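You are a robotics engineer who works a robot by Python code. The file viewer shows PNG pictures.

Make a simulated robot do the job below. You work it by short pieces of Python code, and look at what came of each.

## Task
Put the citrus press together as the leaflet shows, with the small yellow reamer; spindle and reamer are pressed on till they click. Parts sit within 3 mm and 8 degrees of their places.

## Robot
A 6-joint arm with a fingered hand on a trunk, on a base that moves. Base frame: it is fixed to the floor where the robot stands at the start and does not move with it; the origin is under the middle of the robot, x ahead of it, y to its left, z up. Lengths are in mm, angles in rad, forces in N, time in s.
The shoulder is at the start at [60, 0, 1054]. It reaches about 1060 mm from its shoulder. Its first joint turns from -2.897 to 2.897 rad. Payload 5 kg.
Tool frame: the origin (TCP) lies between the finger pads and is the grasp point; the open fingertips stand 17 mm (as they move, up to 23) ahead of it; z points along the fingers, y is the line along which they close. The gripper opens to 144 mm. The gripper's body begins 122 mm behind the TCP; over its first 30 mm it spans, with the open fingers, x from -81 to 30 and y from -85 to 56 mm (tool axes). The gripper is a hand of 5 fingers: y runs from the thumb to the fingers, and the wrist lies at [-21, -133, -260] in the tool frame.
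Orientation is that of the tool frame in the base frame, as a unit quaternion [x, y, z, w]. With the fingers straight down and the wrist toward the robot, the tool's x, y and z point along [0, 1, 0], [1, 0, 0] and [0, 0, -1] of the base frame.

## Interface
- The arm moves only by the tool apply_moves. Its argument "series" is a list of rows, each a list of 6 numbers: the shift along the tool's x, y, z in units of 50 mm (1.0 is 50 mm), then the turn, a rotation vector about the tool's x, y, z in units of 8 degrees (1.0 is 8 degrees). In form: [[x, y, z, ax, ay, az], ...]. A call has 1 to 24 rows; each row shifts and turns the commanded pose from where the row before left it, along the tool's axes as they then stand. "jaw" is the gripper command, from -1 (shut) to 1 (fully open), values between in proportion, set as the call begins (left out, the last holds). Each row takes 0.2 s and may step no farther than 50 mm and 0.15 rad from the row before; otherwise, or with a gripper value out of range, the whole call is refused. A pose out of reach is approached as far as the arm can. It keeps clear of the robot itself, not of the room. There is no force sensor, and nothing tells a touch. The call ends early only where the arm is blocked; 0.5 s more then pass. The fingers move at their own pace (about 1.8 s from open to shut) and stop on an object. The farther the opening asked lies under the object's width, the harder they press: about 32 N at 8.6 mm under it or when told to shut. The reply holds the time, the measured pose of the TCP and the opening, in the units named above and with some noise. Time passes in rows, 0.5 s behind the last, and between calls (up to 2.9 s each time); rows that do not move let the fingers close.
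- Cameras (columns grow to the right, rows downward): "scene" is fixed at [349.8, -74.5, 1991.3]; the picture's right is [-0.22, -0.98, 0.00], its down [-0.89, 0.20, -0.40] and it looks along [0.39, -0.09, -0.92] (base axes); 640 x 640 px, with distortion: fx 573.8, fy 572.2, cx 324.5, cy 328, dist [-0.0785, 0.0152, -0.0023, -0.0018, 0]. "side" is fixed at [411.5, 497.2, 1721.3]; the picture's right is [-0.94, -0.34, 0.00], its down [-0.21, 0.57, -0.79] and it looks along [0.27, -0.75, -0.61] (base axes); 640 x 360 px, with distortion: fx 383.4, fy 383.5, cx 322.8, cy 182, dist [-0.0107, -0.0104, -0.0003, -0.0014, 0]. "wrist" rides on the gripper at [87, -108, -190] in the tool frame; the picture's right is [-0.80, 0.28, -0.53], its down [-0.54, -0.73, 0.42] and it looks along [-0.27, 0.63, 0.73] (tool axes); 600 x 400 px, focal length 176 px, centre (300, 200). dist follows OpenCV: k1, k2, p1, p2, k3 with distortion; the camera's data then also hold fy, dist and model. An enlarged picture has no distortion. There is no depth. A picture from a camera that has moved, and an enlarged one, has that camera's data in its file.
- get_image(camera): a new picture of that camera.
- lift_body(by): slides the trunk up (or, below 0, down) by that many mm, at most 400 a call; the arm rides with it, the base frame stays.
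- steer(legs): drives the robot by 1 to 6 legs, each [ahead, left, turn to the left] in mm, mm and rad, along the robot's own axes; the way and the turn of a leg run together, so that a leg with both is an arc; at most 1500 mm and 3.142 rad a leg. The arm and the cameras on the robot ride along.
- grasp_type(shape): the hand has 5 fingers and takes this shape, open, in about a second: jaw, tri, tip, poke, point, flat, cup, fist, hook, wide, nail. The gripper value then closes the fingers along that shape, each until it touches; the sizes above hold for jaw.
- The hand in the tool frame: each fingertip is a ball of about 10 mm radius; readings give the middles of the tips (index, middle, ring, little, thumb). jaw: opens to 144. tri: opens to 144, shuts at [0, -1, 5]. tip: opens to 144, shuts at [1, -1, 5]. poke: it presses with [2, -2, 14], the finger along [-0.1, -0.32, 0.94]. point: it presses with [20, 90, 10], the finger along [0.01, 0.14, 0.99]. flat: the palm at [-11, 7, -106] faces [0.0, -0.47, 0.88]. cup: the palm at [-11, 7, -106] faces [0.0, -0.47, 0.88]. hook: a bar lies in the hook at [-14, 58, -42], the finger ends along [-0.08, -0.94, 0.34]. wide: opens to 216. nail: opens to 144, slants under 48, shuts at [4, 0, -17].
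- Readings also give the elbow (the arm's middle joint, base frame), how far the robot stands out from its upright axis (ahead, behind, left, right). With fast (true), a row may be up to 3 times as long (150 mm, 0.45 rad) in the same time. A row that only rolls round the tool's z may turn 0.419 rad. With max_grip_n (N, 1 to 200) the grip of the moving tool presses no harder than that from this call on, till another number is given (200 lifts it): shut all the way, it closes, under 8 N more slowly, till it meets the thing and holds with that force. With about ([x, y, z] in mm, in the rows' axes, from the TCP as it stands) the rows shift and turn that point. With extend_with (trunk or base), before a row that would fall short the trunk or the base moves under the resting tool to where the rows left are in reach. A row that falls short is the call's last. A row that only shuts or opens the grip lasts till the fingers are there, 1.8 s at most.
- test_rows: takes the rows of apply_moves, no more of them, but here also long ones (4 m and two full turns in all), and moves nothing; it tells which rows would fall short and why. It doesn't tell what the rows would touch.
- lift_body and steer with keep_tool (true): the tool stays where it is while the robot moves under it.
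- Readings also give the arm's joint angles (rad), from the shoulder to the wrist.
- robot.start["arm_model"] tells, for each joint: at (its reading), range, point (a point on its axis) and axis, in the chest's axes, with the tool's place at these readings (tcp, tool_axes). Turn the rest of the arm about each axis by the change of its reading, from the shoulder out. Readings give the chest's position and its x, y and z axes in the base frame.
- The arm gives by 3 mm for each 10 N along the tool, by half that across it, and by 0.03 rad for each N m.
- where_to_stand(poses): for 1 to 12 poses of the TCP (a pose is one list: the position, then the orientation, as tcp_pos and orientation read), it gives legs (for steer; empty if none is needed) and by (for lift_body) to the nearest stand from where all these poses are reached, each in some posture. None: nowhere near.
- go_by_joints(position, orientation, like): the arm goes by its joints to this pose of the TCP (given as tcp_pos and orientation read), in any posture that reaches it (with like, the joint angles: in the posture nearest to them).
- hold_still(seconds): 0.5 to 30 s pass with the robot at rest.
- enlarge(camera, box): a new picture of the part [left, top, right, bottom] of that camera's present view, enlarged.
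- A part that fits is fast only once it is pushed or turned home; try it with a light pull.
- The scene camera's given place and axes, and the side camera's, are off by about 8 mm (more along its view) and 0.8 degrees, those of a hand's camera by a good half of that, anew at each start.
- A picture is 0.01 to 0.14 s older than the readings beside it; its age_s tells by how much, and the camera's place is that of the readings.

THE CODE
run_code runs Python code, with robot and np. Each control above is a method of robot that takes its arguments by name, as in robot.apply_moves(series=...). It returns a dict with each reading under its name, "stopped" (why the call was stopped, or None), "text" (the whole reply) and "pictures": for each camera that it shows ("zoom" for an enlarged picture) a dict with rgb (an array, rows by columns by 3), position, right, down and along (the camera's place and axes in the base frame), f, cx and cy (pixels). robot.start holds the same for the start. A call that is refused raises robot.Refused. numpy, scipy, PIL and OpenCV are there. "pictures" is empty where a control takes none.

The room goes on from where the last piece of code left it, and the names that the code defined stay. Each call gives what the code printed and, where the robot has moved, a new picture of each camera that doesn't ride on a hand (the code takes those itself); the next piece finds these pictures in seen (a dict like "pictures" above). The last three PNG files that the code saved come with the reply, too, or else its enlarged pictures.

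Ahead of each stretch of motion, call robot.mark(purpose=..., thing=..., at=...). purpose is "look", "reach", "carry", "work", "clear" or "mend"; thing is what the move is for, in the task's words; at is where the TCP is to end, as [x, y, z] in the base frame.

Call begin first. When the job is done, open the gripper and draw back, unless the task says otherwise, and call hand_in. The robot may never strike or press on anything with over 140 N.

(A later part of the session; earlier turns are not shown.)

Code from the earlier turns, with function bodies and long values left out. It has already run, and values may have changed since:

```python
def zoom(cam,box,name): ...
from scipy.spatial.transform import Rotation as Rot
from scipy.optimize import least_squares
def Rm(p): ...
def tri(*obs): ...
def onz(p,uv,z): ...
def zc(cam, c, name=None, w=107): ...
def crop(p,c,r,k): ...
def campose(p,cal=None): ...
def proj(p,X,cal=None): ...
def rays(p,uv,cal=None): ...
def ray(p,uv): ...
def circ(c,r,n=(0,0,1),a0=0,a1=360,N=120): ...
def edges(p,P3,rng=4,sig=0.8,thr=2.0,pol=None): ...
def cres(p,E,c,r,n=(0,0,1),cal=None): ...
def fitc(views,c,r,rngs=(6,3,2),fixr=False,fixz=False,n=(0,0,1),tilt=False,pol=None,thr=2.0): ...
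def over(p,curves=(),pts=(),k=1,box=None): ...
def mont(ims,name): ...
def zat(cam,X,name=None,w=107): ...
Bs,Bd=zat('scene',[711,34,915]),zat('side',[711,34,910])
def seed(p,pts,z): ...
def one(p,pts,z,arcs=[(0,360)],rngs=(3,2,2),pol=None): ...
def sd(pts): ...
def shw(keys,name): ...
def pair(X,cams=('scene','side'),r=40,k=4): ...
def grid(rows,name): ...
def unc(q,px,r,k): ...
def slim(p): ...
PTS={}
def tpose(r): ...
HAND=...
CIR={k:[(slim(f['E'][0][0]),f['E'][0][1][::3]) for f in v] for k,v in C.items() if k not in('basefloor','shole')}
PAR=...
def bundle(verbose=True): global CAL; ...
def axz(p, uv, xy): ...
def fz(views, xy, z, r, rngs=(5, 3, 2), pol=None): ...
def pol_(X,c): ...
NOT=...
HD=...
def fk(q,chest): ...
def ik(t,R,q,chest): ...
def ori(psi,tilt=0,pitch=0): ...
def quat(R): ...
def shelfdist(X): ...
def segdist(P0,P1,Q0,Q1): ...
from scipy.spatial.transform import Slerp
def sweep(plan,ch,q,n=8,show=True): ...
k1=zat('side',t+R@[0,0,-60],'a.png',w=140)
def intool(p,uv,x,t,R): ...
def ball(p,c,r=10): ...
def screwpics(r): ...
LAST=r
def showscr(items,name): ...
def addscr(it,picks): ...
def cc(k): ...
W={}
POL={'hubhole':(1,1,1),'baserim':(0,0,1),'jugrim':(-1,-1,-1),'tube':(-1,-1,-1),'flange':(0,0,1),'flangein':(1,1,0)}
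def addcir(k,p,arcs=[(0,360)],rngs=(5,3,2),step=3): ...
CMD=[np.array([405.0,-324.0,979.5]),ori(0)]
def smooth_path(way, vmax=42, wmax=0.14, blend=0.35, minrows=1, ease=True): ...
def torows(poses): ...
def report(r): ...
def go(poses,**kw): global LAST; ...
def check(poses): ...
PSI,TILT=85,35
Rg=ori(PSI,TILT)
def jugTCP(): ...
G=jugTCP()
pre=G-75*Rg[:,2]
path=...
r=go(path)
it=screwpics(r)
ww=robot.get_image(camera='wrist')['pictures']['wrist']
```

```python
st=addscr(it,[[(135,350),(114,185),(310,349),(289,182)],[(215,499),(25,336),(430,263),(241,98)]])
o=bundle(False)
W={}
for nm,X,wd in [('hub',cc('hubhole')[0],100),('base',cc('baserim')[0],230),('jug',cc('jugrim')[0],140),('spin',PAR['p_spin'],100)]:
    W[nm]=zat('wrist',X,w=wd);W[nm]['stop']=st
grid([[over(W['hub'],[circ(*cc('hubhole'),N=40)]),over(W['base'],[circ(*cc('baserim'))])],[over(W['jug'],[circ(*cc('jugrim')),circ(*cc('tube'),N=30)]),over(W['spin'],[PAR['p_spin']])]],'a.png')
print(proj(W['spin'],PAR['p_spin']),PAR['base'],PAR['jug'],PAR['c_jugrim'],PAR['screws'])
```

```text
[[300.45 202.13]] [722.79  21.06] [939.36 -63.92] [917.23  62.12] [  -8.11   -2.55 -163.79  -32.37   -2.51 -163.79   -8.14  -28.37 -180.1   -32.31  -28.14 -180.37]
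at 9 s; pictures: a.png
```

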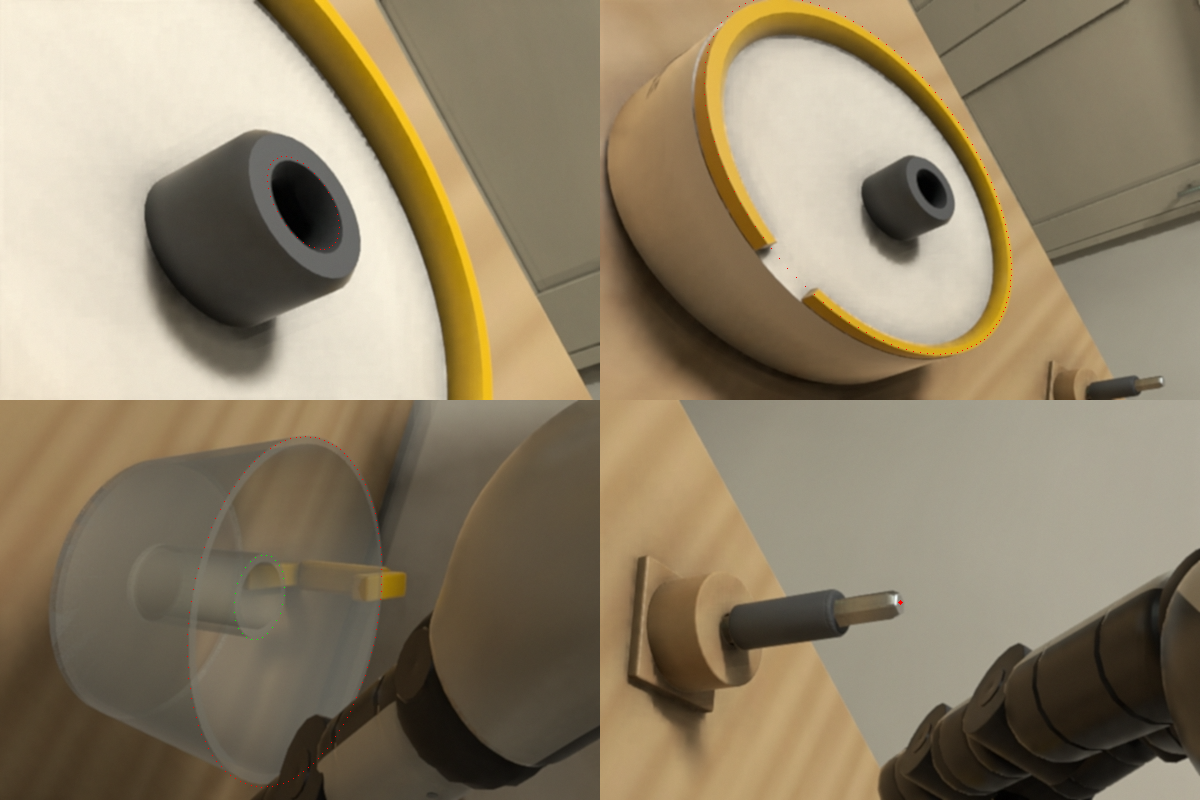

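```python
addcir('hubhole',W['hub'],rngs=(8,4,2),step=6);addcir('jugrim',W['jug'],[(-20,230)]);addcir('tube',W['jug'],step=6)
PTS['spin'].append((slim(W['spin']),np.array([299.,202.])))
o=bundle()
G=jugTCP();print('G',G,'delta from line',Rg.T@(G-CMD[0]))
path=smooth_path([(G-50*Rg[:,2],Rg),(G,Rg)],vmax=22);check(path)
```

```text
hubhole [0.69 0.13 0.  ] 0.03 [120]
jugrim [0.13 0.7  0.  ] 0.03 [64]
tube [0.16 0.63 0.  ] 0.11 [80]
{'prior': 0.63, 'floor': 0.49, 'pts': 0.65, 'cir': 0.31, 'hand': 0.58, 'hp': 0.43}
scene [-0.12 -0.77  0.83] [-2.97 -8.59 -6.35] +- [0.06 0.08 0.17] [1.44 1.13 3.79]
side [-0.2   0.12  0.14] [-1.6   3.57  2.71] +- [0.05 0.16 0.11] [2.11 2.79 2.27]
wrist [ 0.4   0.16 -0.15] [ 6.3  -0.48  0.95] +- [0.14 0.1  0.15] [2.12 0.91 2.61]
floor [534.   -18.09  -0.02 333.79] +- [1.36 1.44 0.   0.63]
base [722.65  21.5 ] +- [0.96 1.29]
jug [939.28 -63.16] +- [1.06 1.85]
str [ 590.02 -189.56] +- [1.36 1.31]
c_hubhole [927.89   6.68] +- [2.48 0.04]
c_baserim [910.84  59.23] +- [2.47 0.16]
c_jugrim [918.07  62.12] +- [2.51 0.13]
c_tube [898.03  15.92] +- [2.5  0.06]
c_flange [864.14  65.52] +- [2.38 0.16]
c_flangein [863.94  54.9 ] +- [2.37 0.11]
p_l0 [1042.15 -523.88 1439.58] +- [2.12 2.66 3.14]
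p_l1 [ 895.19 -513.8  1185.34] +- [2.1  2.29 2.82]
p_l2 [ 899.58 -111.02 1184.95] +- [1.16 1.84 2.77]
p_spin [891.15 107.73 935.05] +- [0.97 1.63 2.51]
p_ream [ 710.32 -319.94  886.05] +- [1.65 1.67 2.47]
screws [  -8.49   -2.09 -164.59  -32.75   -2.02 -164.59   -8.56  -27.92 -180.92  -32.73  -27.65 -181.18] +- [1.37 1.74 2.71 1.4 ]
h0 [ 0.06 -0.03  0.06] [ 0.14 -0.24 -0.18] +- [0.08 0.08 0.08] [0.45 0.47 0.43]
h1 [-0.02  0.03  0.02] [ 0.26  0.27 -0.27] +- [0.11 0.11 0.11] [0.45 0.46 0.43]
h2 [-0.05 -0.02 -0.1 ] [-0.47 -0.12  0.59] +- [0.07 0.07 0.08] [0.43 0.42 0.41]
h3 [-0.04  0.03 -0.03] [-0.    0.07 -0.03] +- [0.1  0.08 0.08] [0.59 0.6  0.54]
G [936.88 -61.94 909.07] delta from line [-2.97 -2.18 76.71]
rows 6 qmin [ 0.2   0.37  0.    1.29  0.5   1.19 -2.58  0.  ] qmax [ 0.21  0.51  0.    1.37  0.55  1.25 -2.55  0.  ] maxstep 0.04 shelf hand/wrist [39.22 89.73]
every row is in reach
fingertips at the last pose, as now bent (base frame): [[936.0, 19.0, 897.0], [958.0, 18.0, 911.0], [920.0, -71.0, 993.0], [927.0, -73.0, 1010.0], [931.0, -145.0, 906.0]]
at 9 s; pictures: scene, side
```

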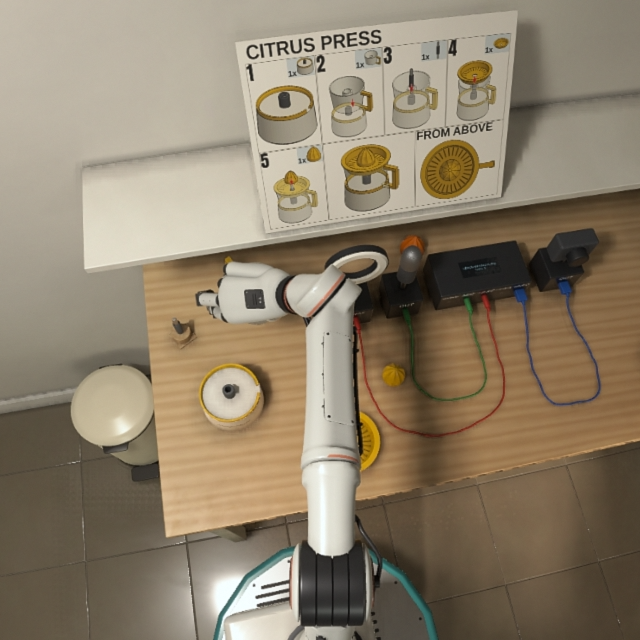

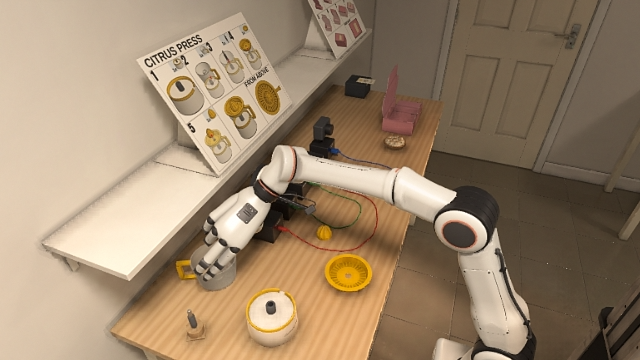

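```python
t0,R0=HAND[0][:2]
for nm,uv,x in [('idx DIP',(148,241),21),('idx PIP',(186,195),19),('mid DIP',(118,205),-3),('mid PIP',(139,144),-4),('thumb IP',(473,285),11)]:
    print(nm,intool(k1,uv,x,t0,R0))
t,R=tpose(LAST);tips=[t+R@np.array(x) for x in LAST['fingertips']]
k6=zat('scene',tips[0]);k7=zat('side',tips[0]+[0,0,20]);k8=zat('wrist',tips[0],w=100)
mont([over(k,[ball(k,x) for x in tips]) for k in(k6,k7)],'a.png')
tips0=[t0+R0@np.array(x) for x in [[11.4, 80.6, 5.2], [-12.8, 82.0, 6.1],[0.4, -83.3, 3.0]]]
over(k1,[ball(k1,x) for x in tips0],k=2).save('b.png')
over(k8,[ball(k8,x) for x in tips],k=2).save('c.png')
```

```text
idx DIP [ 21.    74.   -21.77]
idx PIP [ 19.    62.58 -53.27]
mid DIP [ -3.    90.99 -22.43]
mid PIP [ -4.   88.7 -62. ]
thumb IP [ 11.   -75.84 -29.58]
at 9 s; pictures: a.png, b.png, c.png
```

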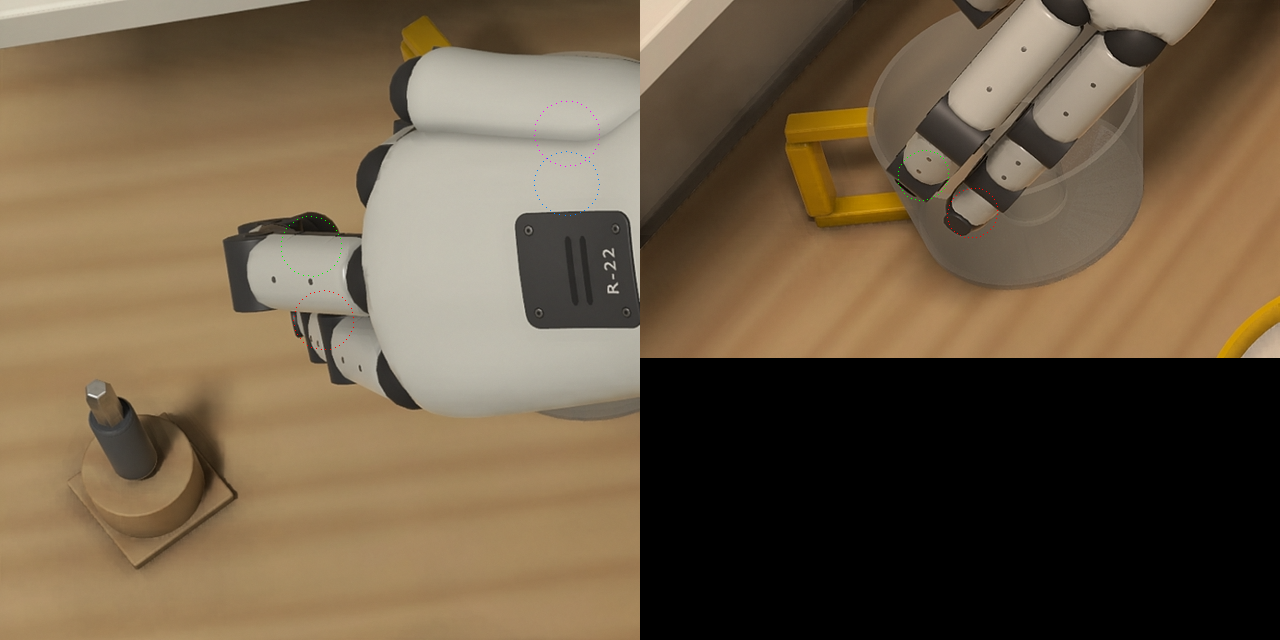

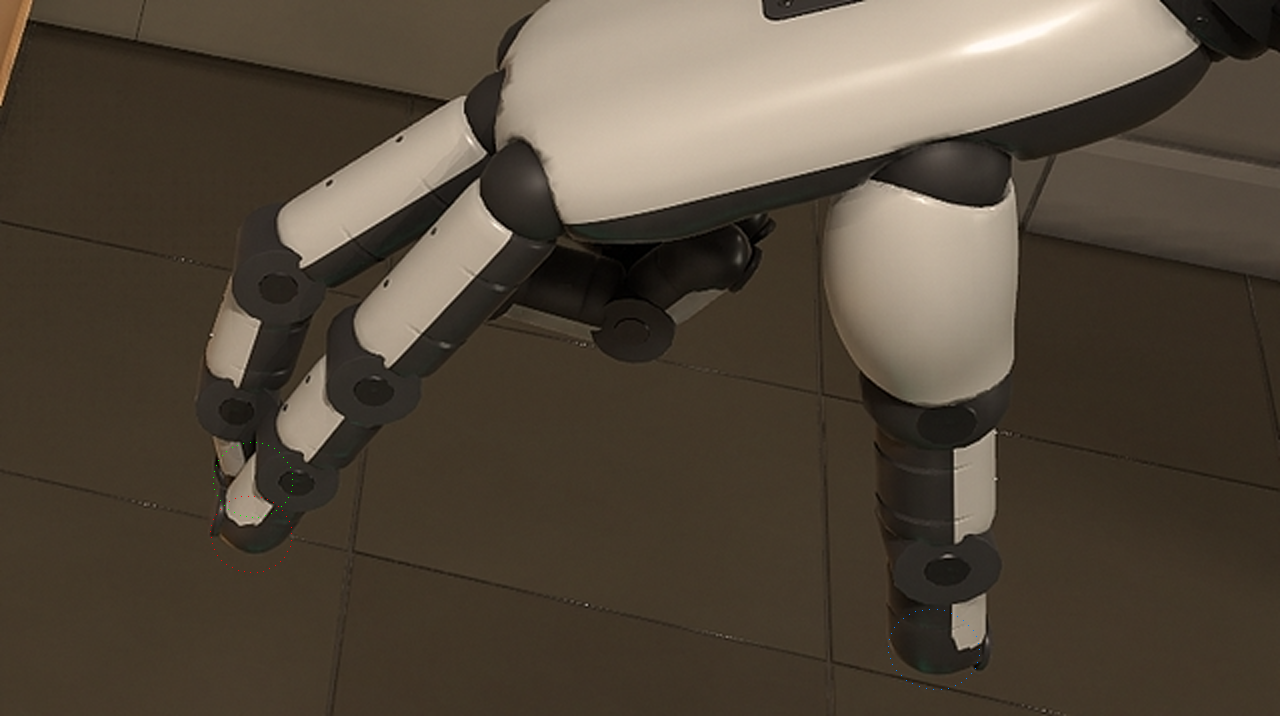

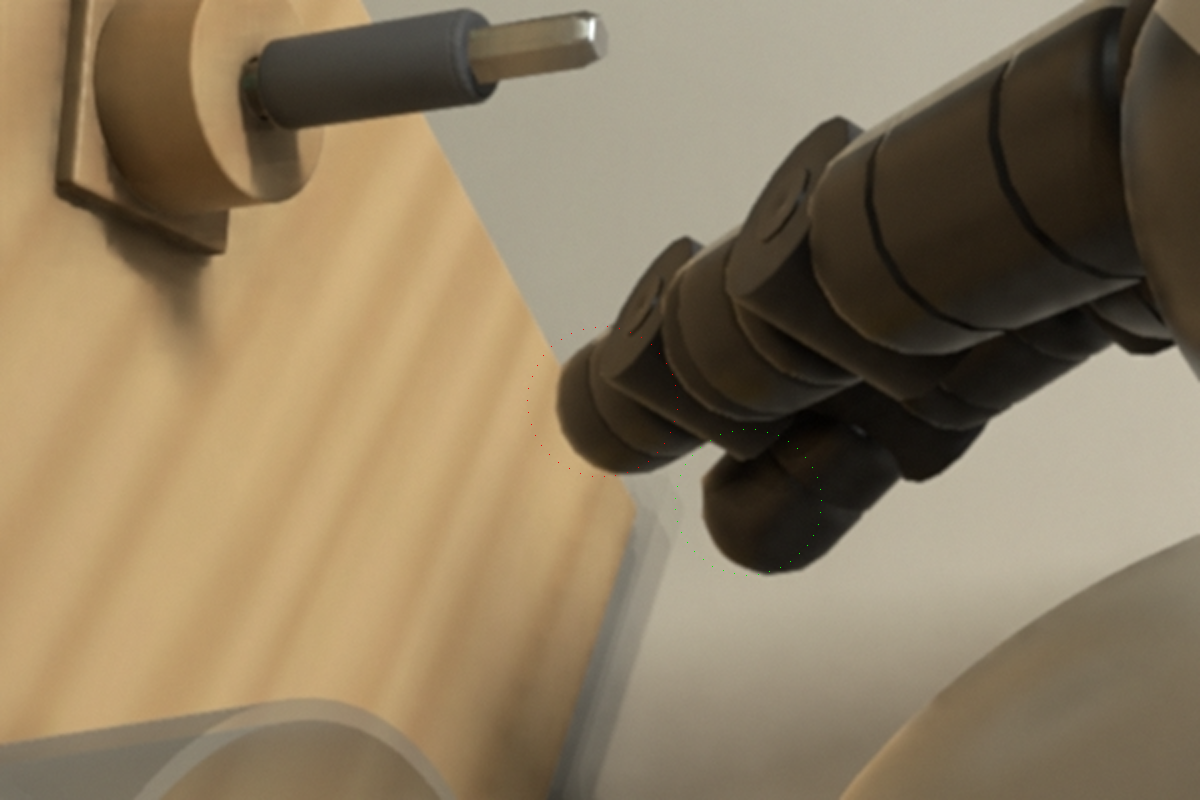

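```python
G=jugTCP()+[0.7,-1.0,-2.3]
path=smooth_path([(G-50*Rg[:,2],Rg),(G,Rg)],vmax=22)
r=go(path)
t,R=tpose(r);tips=[t+R@np.array(x) for x in r['fingertips']]
k7=zat('side',cc('jugrim')[0]+[10,10,-10]);k8=zat('wrist',cc('jugrim')[0]+[0,0,-15],w=200);k6=zat('scene',cc('jugrim')[0]+[10,20,-10])
over(k8,[circ(*cc('jugrim'))]+[ball(k8,x) for x in tips],k=2).save('a.png');mont([over(k,[circ(*cc('jugrim'))]+[ball(k,x) for x in tips[:2]]) for k in(k6,k7)],'b.png')
```

```text
t 10.6 stopped None tcp [937.3 -63.2 907.6] err [-0.28 -0.26  0.83] rot err deg [-0.16 -0.19  0.14] open 142.1 
 tips [[12.6, 81.0, 5.2], [-12.8, 82.0, 6.1], [-34.9, -10.0, -77.9], [-51.5, -12.5, -88.0], [0.4, -83.3, 3.0]] q [0.204, 0.513, 0.0, 1.299, 0.55, 1.189, -2.592] chest [130.8, -59.7, 903.9]
at 11 s; pictures: scene, side, a.png, b.png
```

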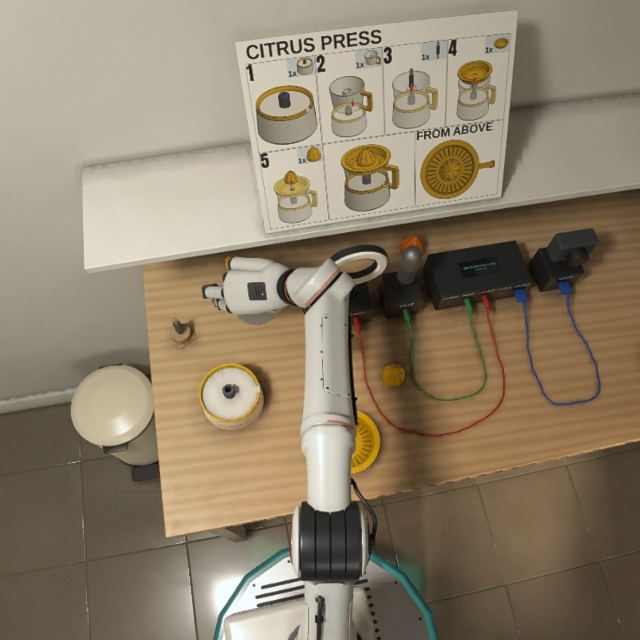

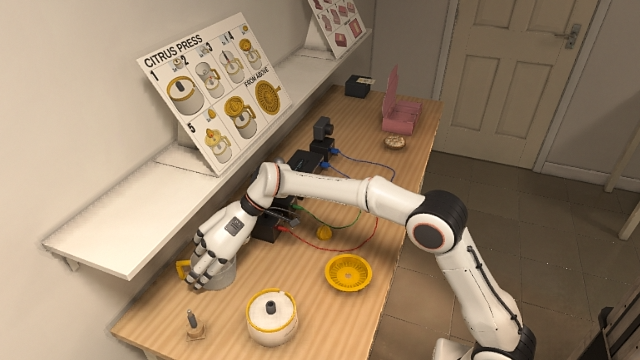

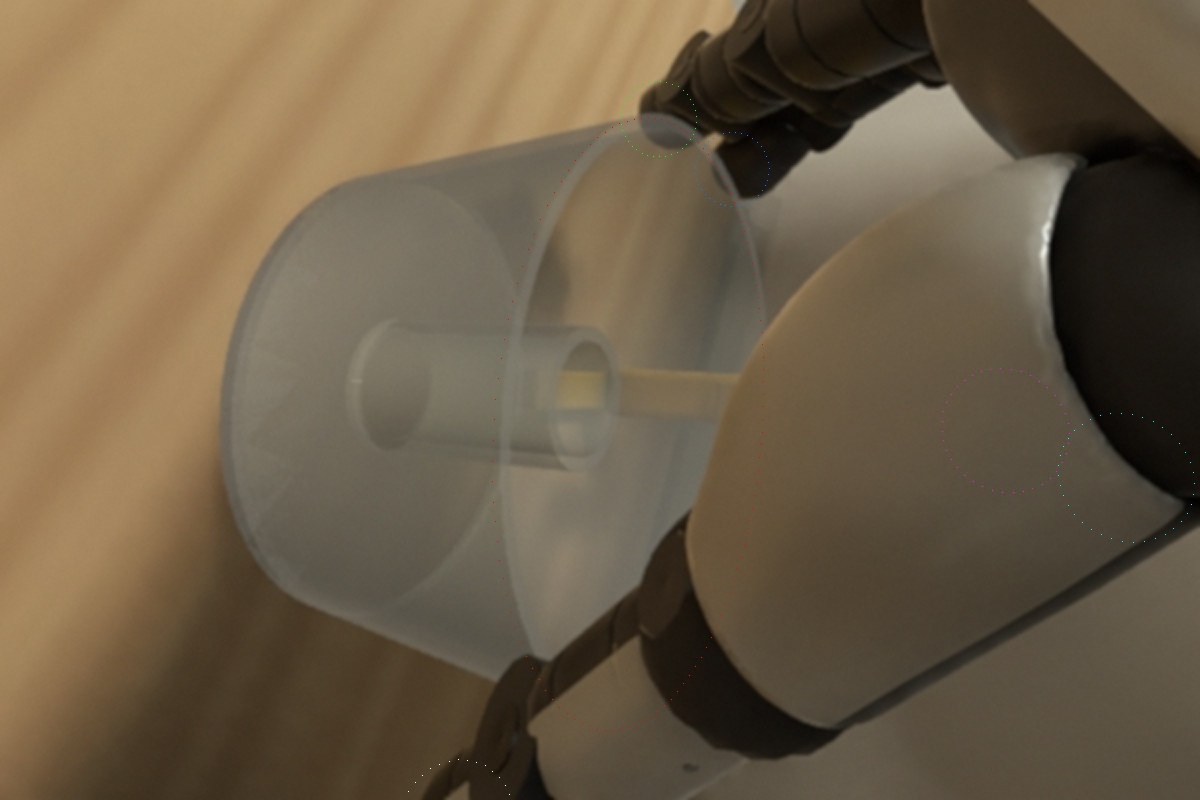

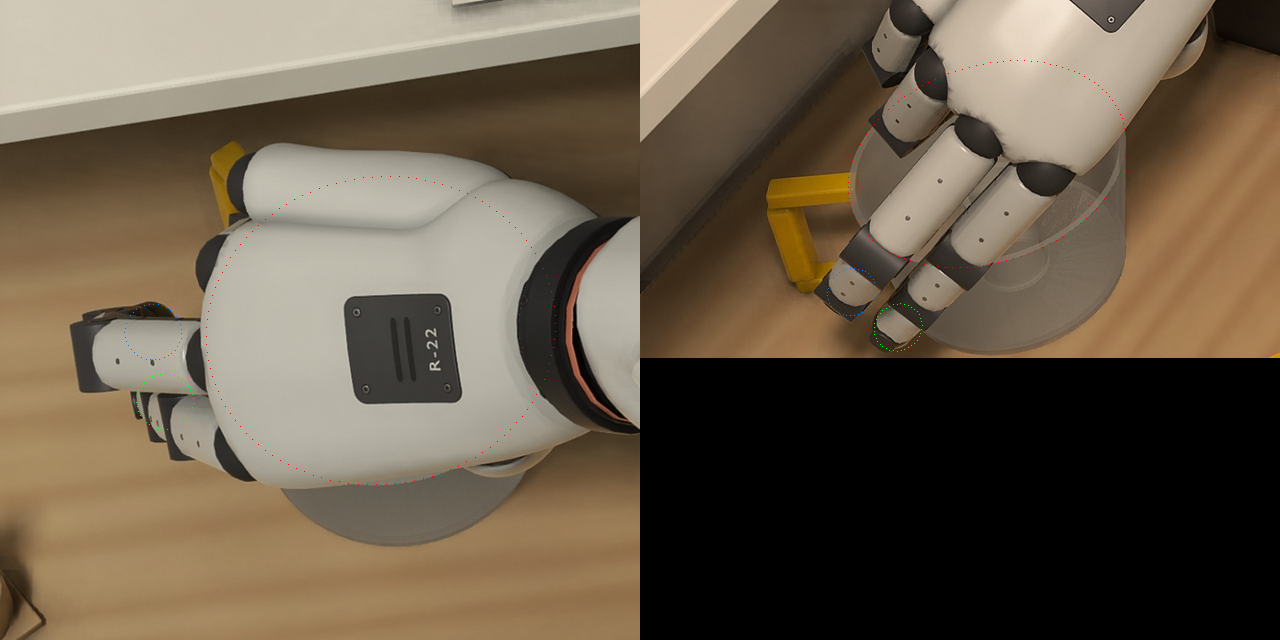

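```python
def still(n=1): return [(CMD[0].copy(),CMD[1].copy())]*n
r=go(still(1),jaw=-1,max_grip_n=20)
t,R=tpose(r);tips=[t+R@np.array(x) for x in r['fingertips']]
k7=zat('side',cc('jugrim')[0]+[10,10,-25]);k8=zat('wrist',cc('jugrim')[0]+[0,0,-15],w=200);k6=zat('scene',cc('jugrim')[0]+[10,20,-10])
jb=np.r_[PAR['jug'],PAR['c_jugrim'][0]-75.2]
over(k8,[circ(*cc('jugrim')),circ(jb,52)],k=2).save('a.png');mont([over(k,[circ(*cc('jugrim')),circ(jb,52)]) for k in(k6,k7)],'b.png')
```

```text
t 11.9 stopped None tcp [937.1 -63.1 907.3] err [-0.48 -0.16  0.53] rot err deg [-0.16 -0.19  0.14] open 113.1 
 tips [[12.2, 67.0, 5.0], [-11.7, 69.0, 5.3], [-35.2, -8.8, -78.8], [-51.5, -12.5, -88.0], [0.1, -69.8, 3.6]] q [0.204, 0.513, 0.0, 1.3, 0.552, 1.187, -2.594] chest [130.8, -59.7, 903.9]
at 12 s; pictures: scene, side, a.png, b.png
```

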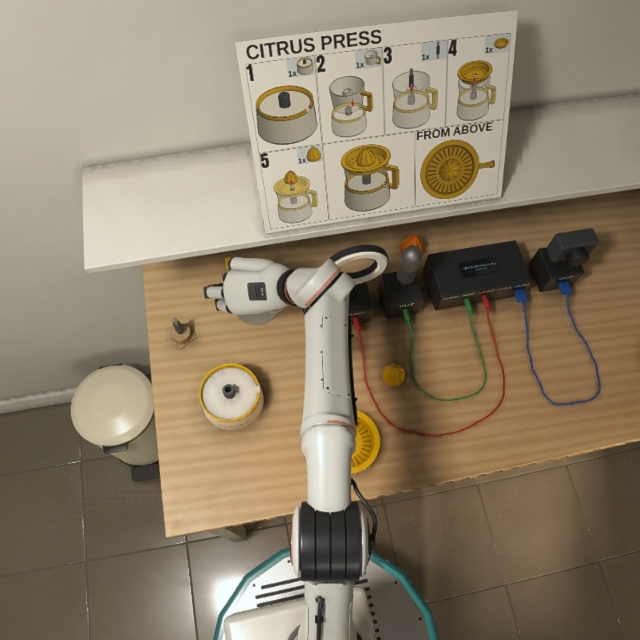

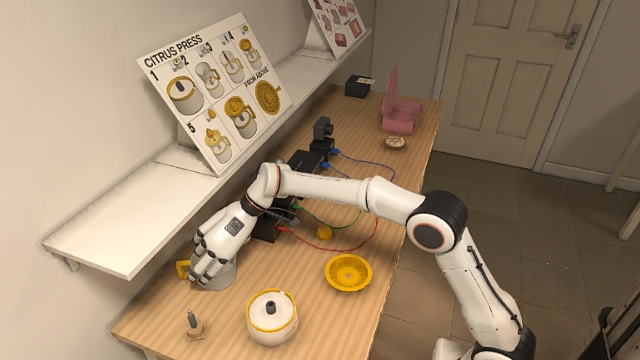

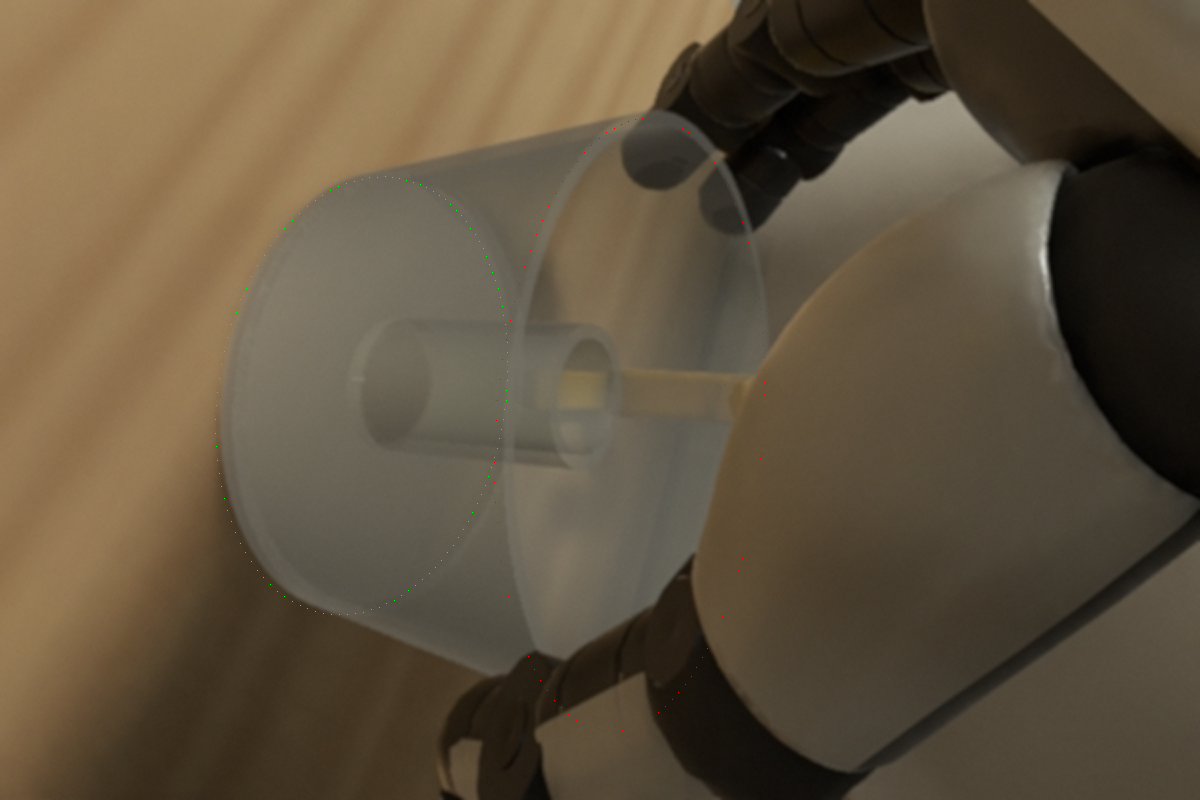

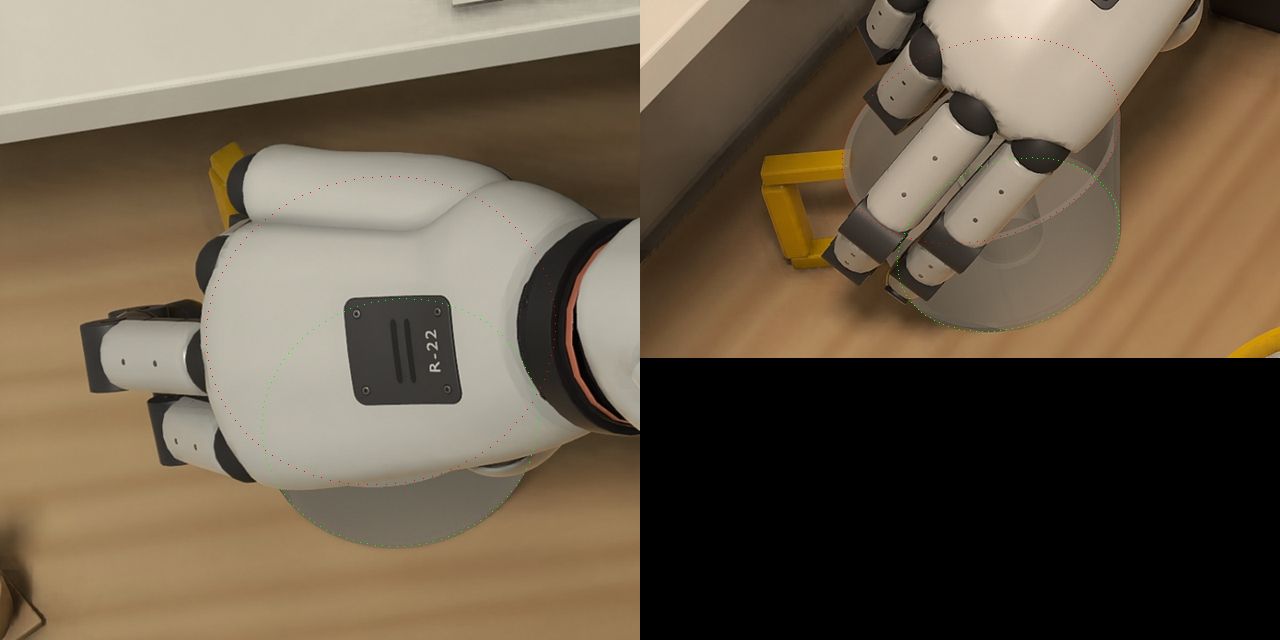

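```python
def Rz(d): return Rot.from_euler('z',d,degrees=True).as_matrix()
def azim(v): return float(np.degrees(np.arctan2(v[1],v[0])))
HAZ=np.mean([azim(tri(*n_)[0][:2]-PAR['jug']) for n_ in HD])
na=[azim(tri(*n_)[0][:2]-PAR['base']) for n_ in NOT];zf=tri(*NOT[0])[0][2]
NAZ=np.mean([na[0],na[1],na[2],azim(onz(Bd,unc((382,55),(380,378),50,6),zf)[:2]-PAR['base'])])
print(HAZ,NAZ,zf,na)
Tg,Rgm=CMD[0].copy(),CMD[1].copy()
offb=Rgm.T@(jb-Tg)   # jug bottom centre in the tool frame
turn=NAZ-HAZ
Rp=Rz(turn)@Rgm
hubtop=cc('hubhole')[0]
Pp=hubtop+[0,0,9]-Rp@offb;print(offb,Pp,turn)
path=smooth_path([(Tg+[-6,0,22],Rgm),(np.array([872,-55,975.]),Rz(-10)@Rgm),(np.array([795,-25,1012.]),Rz(turn*0.5)@Rgm),(Pp+[0,0,8],Rz(turn*0.97)@Rgm),(Pp,Rp)],vmax=35,wmax=0.135);check(path)
print(np.array([p for p,_ in path]).round().tolist())
```

```text
27.077740643626207 -93.59562958585585 902.6717796364399 [-85.42177472450179, -85.77426254174347, -101.62192519766299]
[35.25 -0.06 53.33] [ 723.7    22.86 1000.79] -120.67337022948206
rows 20 qmin [-0.49 -0.03  0.    1.29 -1.52  0.62 -2.57  0.  ] qmax [0.2  0.5  0.   1.77 0.53 2.03 0.22 0.  ] maxstep 0.37 shelf hand/wrist [39.27 90.76]
every row is in reach
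fingertips at the last pose, as now bent (base frame): [[782.0, -10.0, 989.0], [772.0, -28.0, 1003.0], [725.0, 42.0, 1086.0], [719.0, 37.0, 1102.0], [665.0, 61.0, 997.0]]
[[934.0, -63.0, 920.0], [918.0, -61.0, 939.0], [892.0, -58.0, 959.0], [871.0, -54.0, 974.0], [858.0, -50.0, 982.0], [847.0, -45.0, 987.0], [836.0, -41.0, 992.0], [825.0, -36.0, 998.0], [813.0, -32.0, 1003.0], [803.0, -27.0, 1006.0], [793.0, -22.0, 1009.0], [783.0, -16.0, 1010.0], [773.0, -10.0, 1011.0], [764.0, -4.0, 1011.0], [755.0, 2.0, 1010.0], [745.0, 8.0, 1010.0], [736.0, 14.0, 1009.0], [727.0, 21.0, 1009.0], [724.0, 23.0, 1005.0], [724.0, 23.0, 1001.0]]
at 12 s; pictures: scene, side
```

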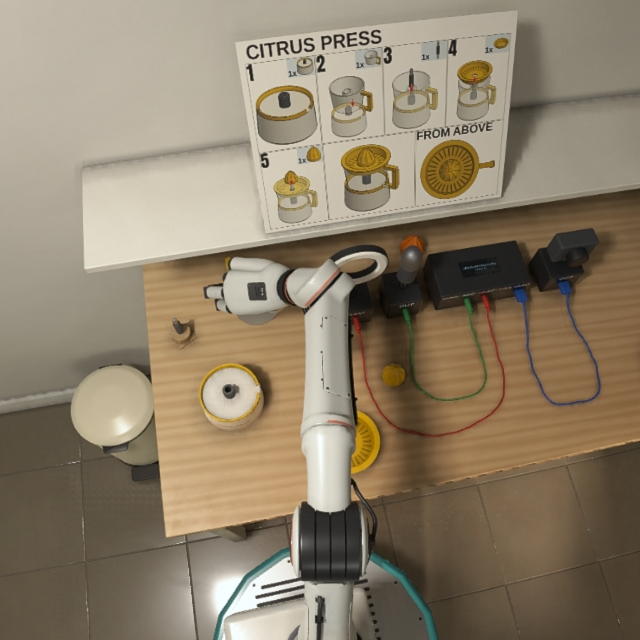

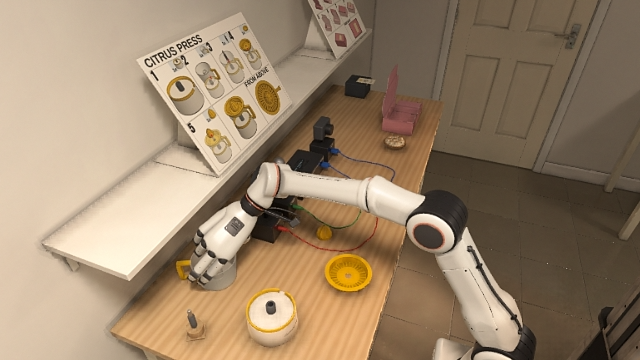

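```python
path=smooth_path([(Tg+[-6,0,22],Rgm),(np.array([872,-55,977.]),Rz(-10)@Rgm),(np.array([795,-25,1014.]),Rz(turn*0.5)@Rgm),(Pp+[0,0,8],Rz(turn*0.97)@Rgm),(Pp,Rp)],vmax=30,wmax=0.11);print(len(path))
robot.mark(purpose='carry',thing='jug',at=(Pp-[0,0,34]).round().tolist())
r=go(path)
it=screwpics(r);showscr([it],'a.png')
for p,uv in it[2]:
    r_,k_=(130,2) if p['cam']=='scene' else (65,4)
    print(p['cam'],((uv-np.round(uv.mean(0))+r_+0.5)*k_-0.5).round().tolist())
t,R=tpose(r);jb2=t+R@offb
k6=zat('scene',jb2+[0,-20,20]);k7=zat('side',jb2+[0,0,10],w=130);k8=zat('wrist',jb2+[0,0,10],w=200)
cv_=[circ(jb2,52),circ(jb2+[0,0,75.2],62.1),circ(*cc('baserim')),circ(*cc('hubhole'),N=20)]
mont([over(k,cv_) for k in(k6,k7)],'b.png');over(k8,cv_,k=2).save('c.png')
```

```text
23
t 17.1 stopped None tcp [ 722.8   23.3 1000.3] err [-0.9   0.44 -0.49] rot err deg [-0.21  0.13  0.26] open 112.5 
 tips [[13.4, 65.8, 5.3], [-11.9, 68.0, 5.7], [-35.2, -5.9, -92.8], [-52.2, -7.9, -99.6], [1.6, -67.7, 3.6]] q [-0.49, 0.34, 0.0, 1.323, -1.52, 2.032, 0.223] chest [131.1, -58.9, 904.9]
scene [[300.0, 207.0], [403.0, 220.0], [119.0, 302.0], [220.0, 314.0]]
side [[164.0, 300.0], [365.0, 80.0], [152.0, 447.0], [357.0, 216.0]]
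at 17 s; pictures: scene, side, a.png, b.png, c.png
```

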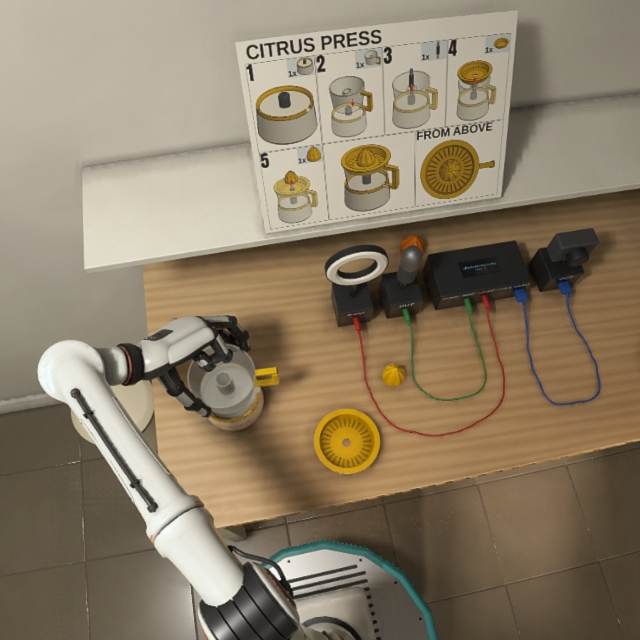

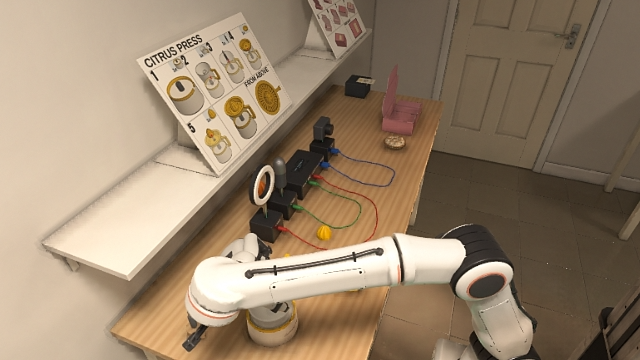

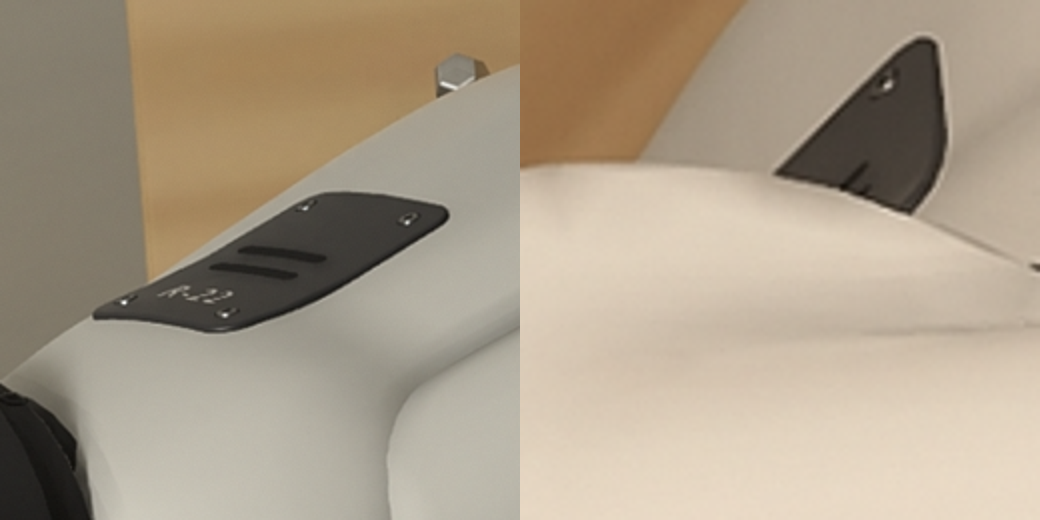

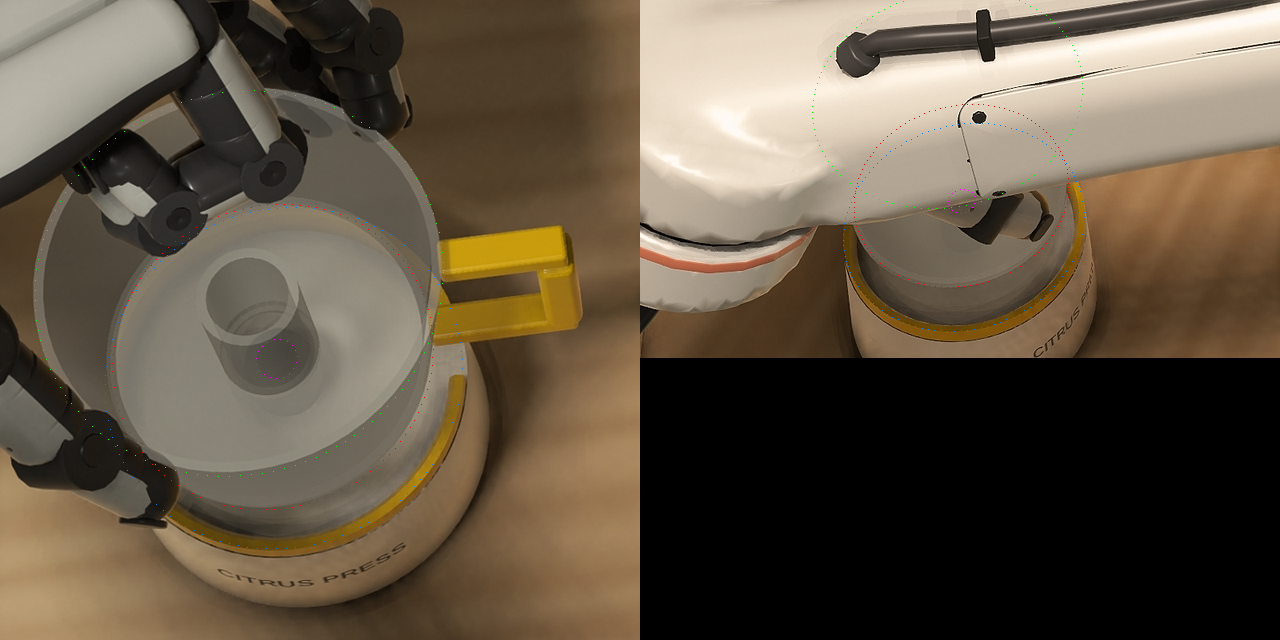

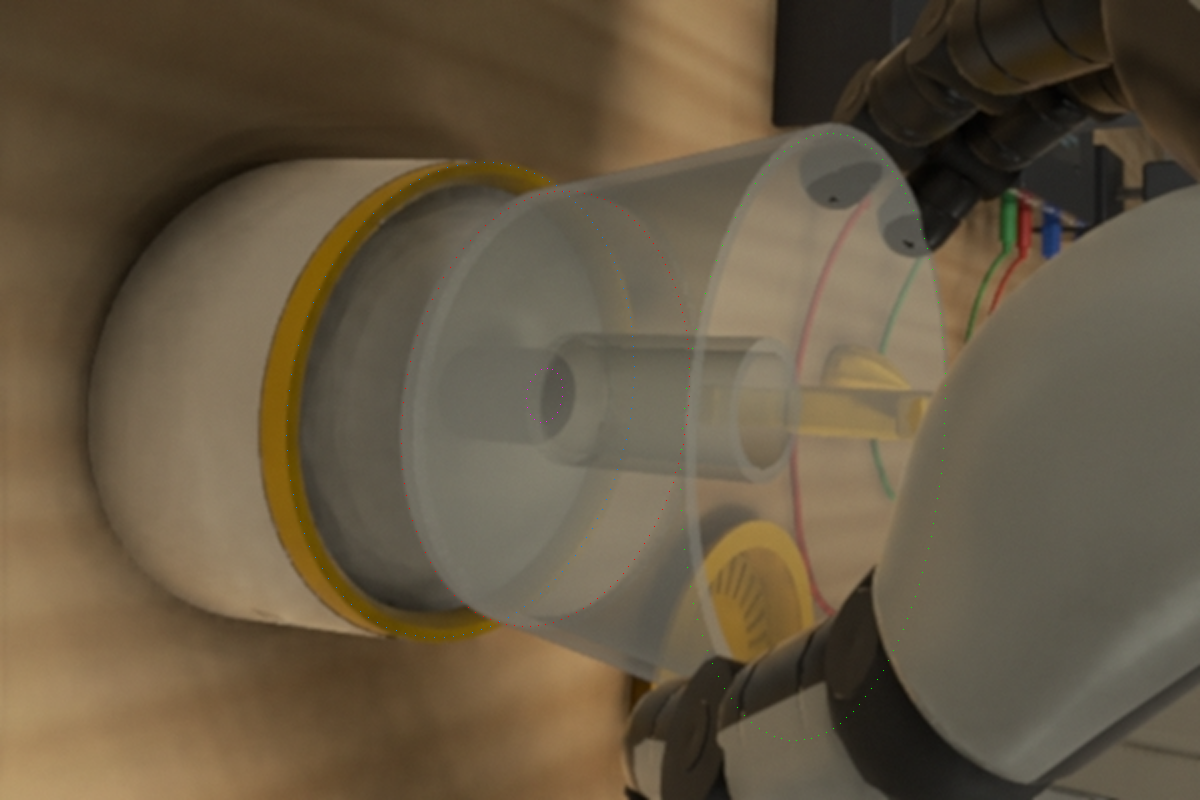

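```python
st=addscr(it,[[(308,205),(408,218),(126,300),(228,313)],[None,(365,82),None,None]])
k8['stop']=st
kh=zat('wrist',cc('hubhole')[0]+[0,0,8],w=100);kh['stop']=st
f=addcir('hubhole',kh,rngs=(6,3,2),step=6)
over(kh,[circ(*cc('hubhole'),N=40)],f['E'][0][1],k=2).save('a.png')
o=bundle()
def fixp(p):
    # wrist picture with the fitted pose correction of its stop applied
    if p['cam']!='wrist' or 'stop' not in p: return p
    i=p['stop'];t,R=HAND[i][:2];h=PAR['h%d'%i];Q=Rot.from_rotvec(h[:3]).as_matrix()
    q=dict(p);q['position']=t+h[3:]+Q@(np.array(p['position'])-t)
    for k in('right','down','along'):q[k]=Q@np.array(p[k])
    return q
def fitbody(items,c,n=(0,0,1),rngs=(5,3,2),tilt=True,fixz=False):
    # items: (pic,h,r,arcs,pol); c: origin of the body on its axis
    c=np.array(c,float);n=np.array(n,float)
    for rg in rngs:
        nn=n/np.linalg.norm(n)
        Es=[np.vstack([edges(p,circ(c+h*nn,r_,nn,a0,a1,max(6,int((a1-a0)/3))),rg,pol=pol,thr=1.) for a0,a1 in arcs]) for p,h,r_,arcs,pol in items]
        def un(x):
            m=np.array([x[3],x[4],1]) if tilt else nn
            return np.array([x[0],x[1],c[2] if fixz else x[2]]),m/np.linalg.norm(m)
        def f(x):
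            c_,m=un(x);return np.concatenate([cres(i[0],E,c_+i[1]*m,i[2],m) for i,E in zip(items,Es) if len(E)])
        s=least_squares(f,[*c,n[0]/n[2],n[1]/n[2]],loss='cauchy',f_scale=0.25);c,n=un(s.x)
    print('fit',c,'tilt deg',np.degrees(n[:2]),[(len(E),round(float(np.median(np.abs(cres(i[0],E,c+i[1]*n,i[2],n)))),2)) for i,E in zip(items,Es) if len(E)])
    return c,n,Es
kw_=fixp(k8)
items=[(k6,75.2,62.1,[(-85,-20),(-200,-105)],None),(k6,75.2,59.1,[(-85,-20),(-200,-105),(60,140)],(1,1,1)),(k6,55.2,15.9,[(0,360)],(-1,-1,-1)),(k6,55.2,12.8,[(0,360)],(1,1,1)),(k6,0,52,[(170,250)],None),
(kw_,75.2,62.1,[(-70,130)],None),(kw_,55.2,12.8,[(0,360)],None),(kw_,0,52,[(10,170)],(-1,-1,-1)),(k7,0,52,[(70,180)],(-1,-1,-1))]
cj,nj,Es=fitbody(items,jb2)
print('base',PAR['base'],'offset of jug bottom',cj[:2]-PAR['base'])
cv_=[circ(cj,52,nj),circ(cj+75.2*nj,62.1,nj),circ(cj+55.2*nj,12.8,nj,N=40),circ(*cc('baserim')),circ(*cc('hubhole'),N=20)]
over(k6,cv_,np.vstack(Es[:5]),k=2).save('b.png');over(kw_,cv_,np.vstack(Es[5:8]),k=2).save('c.png')
```

```text
hubhole [-0.42 -1.08  0.  ] 0.08 [46]
{'prior': 0.62, 'floor': 0.49, 'pts': 0.65, 'cir': 0.31, 'hand': 0.55, 'hp': 0.49}
scene [-0.12 -0.77  0.84] [-3.49 -8.38 -5.  ] +- [0.05 0.06 0.1 ] [1.21 1.12 2.68]
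side [-0.19  0.13  0.15] [-1.79  4.27  3.52] +- [0.05 0.1  0.06] [1.61 1.75 1.88]
wrist [ 0.4   0.17 -0.14] [ 5.64 -0.85  1.7 ] +- [0.11 0.08 0.1 ] [1.73 0.63 1.21]
floor [534.2  -17.73  -0.02 333.57] +- [1.06 1.08 0.   0.46]
base [722.7  21.9] +- [0.47 0.49]
jug [939.17 -62.64] +- [0.59 0.57]
str [ 590.24 -189.01] +- [0.56 0.73]
c_hubhole [927.48   6.68] +- [1.57 0.04]
c_baserim [910.44  59.17] +- [1.59 0.15]
c_jugrim [917.65  62.07] +- [1.64 0.11]
c_tube [897.62  15.9 ] +- [1.63 0.06]
c_flange [863.77  65.46] +- [1.48 0.14]
c_flangein [863.57  54.85] +- [1.46 0.09]
p_l0 [1042.08 -522.92 1438.71] +- [1.27 1.01 2.22]
p_l1 [ 895.24 -512.9  1184.68] +- [1.14 0.95 1.92]
p_l2 [ 899.52 -110.46 1184.3 ] +- [0.65 0.62 1.87]
p_spin [891.05 108.09 934.61] +- [0.58 0.6  1.65]
p_ream [ 710.47 -319.27  885.64] +- [0.81 0.81 1.65]
screws [  -7.89   -1.57 -163.8   -32.07   -1.52 -163.9    -7.93  -27.39 -180.18  -32.13  -27.12 -180.34] +- [1.17 0.58 1.65 1.19]
h0 [ 0.05 -0.04  0.06] [ 0.19 -0.32 -0.12] +- [0.07 0.07 0.08] [0.44 0.43 0.42]
h1 [-0.02  0.03  0.02] [ 0.2   0.29 -0.23] +- [0.11 0.11 0.11] [0.44 0.44 0.41]
h2 [-0.05 -0.04 -0.1 ] [-0.52 -0.12  0.75] +- [0.07 0.07 0.08] [0.4  0.39 0.4 ]
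h3 [-0.01  0.03 -0.02] [0.04 0.12 0.38] +- [0.08 0.08 0.08] [0.59 0.6  0.5 ]
h4 [ 0.04  0.03 -0.02] [-0.02 -0.   -0.7 ] +- [0.09 0.09 0.11] [0.53 0.58 0.5 ]
fit [722.63  22.8  935.8 ] tilt deg [ 0.38 -0.3 ] [(49, 0.05), (56, 0.09), (113, 0.07), (118, 0.05), (25, 0.07), (46, 0.26), (94, 0.33), (47, 0.11), (33, 0.09)]
base [722.7  21.9] offset of jug bottom [-0.07  0.91]
at 17 s; pictures: a.png, b.png, c.png
```

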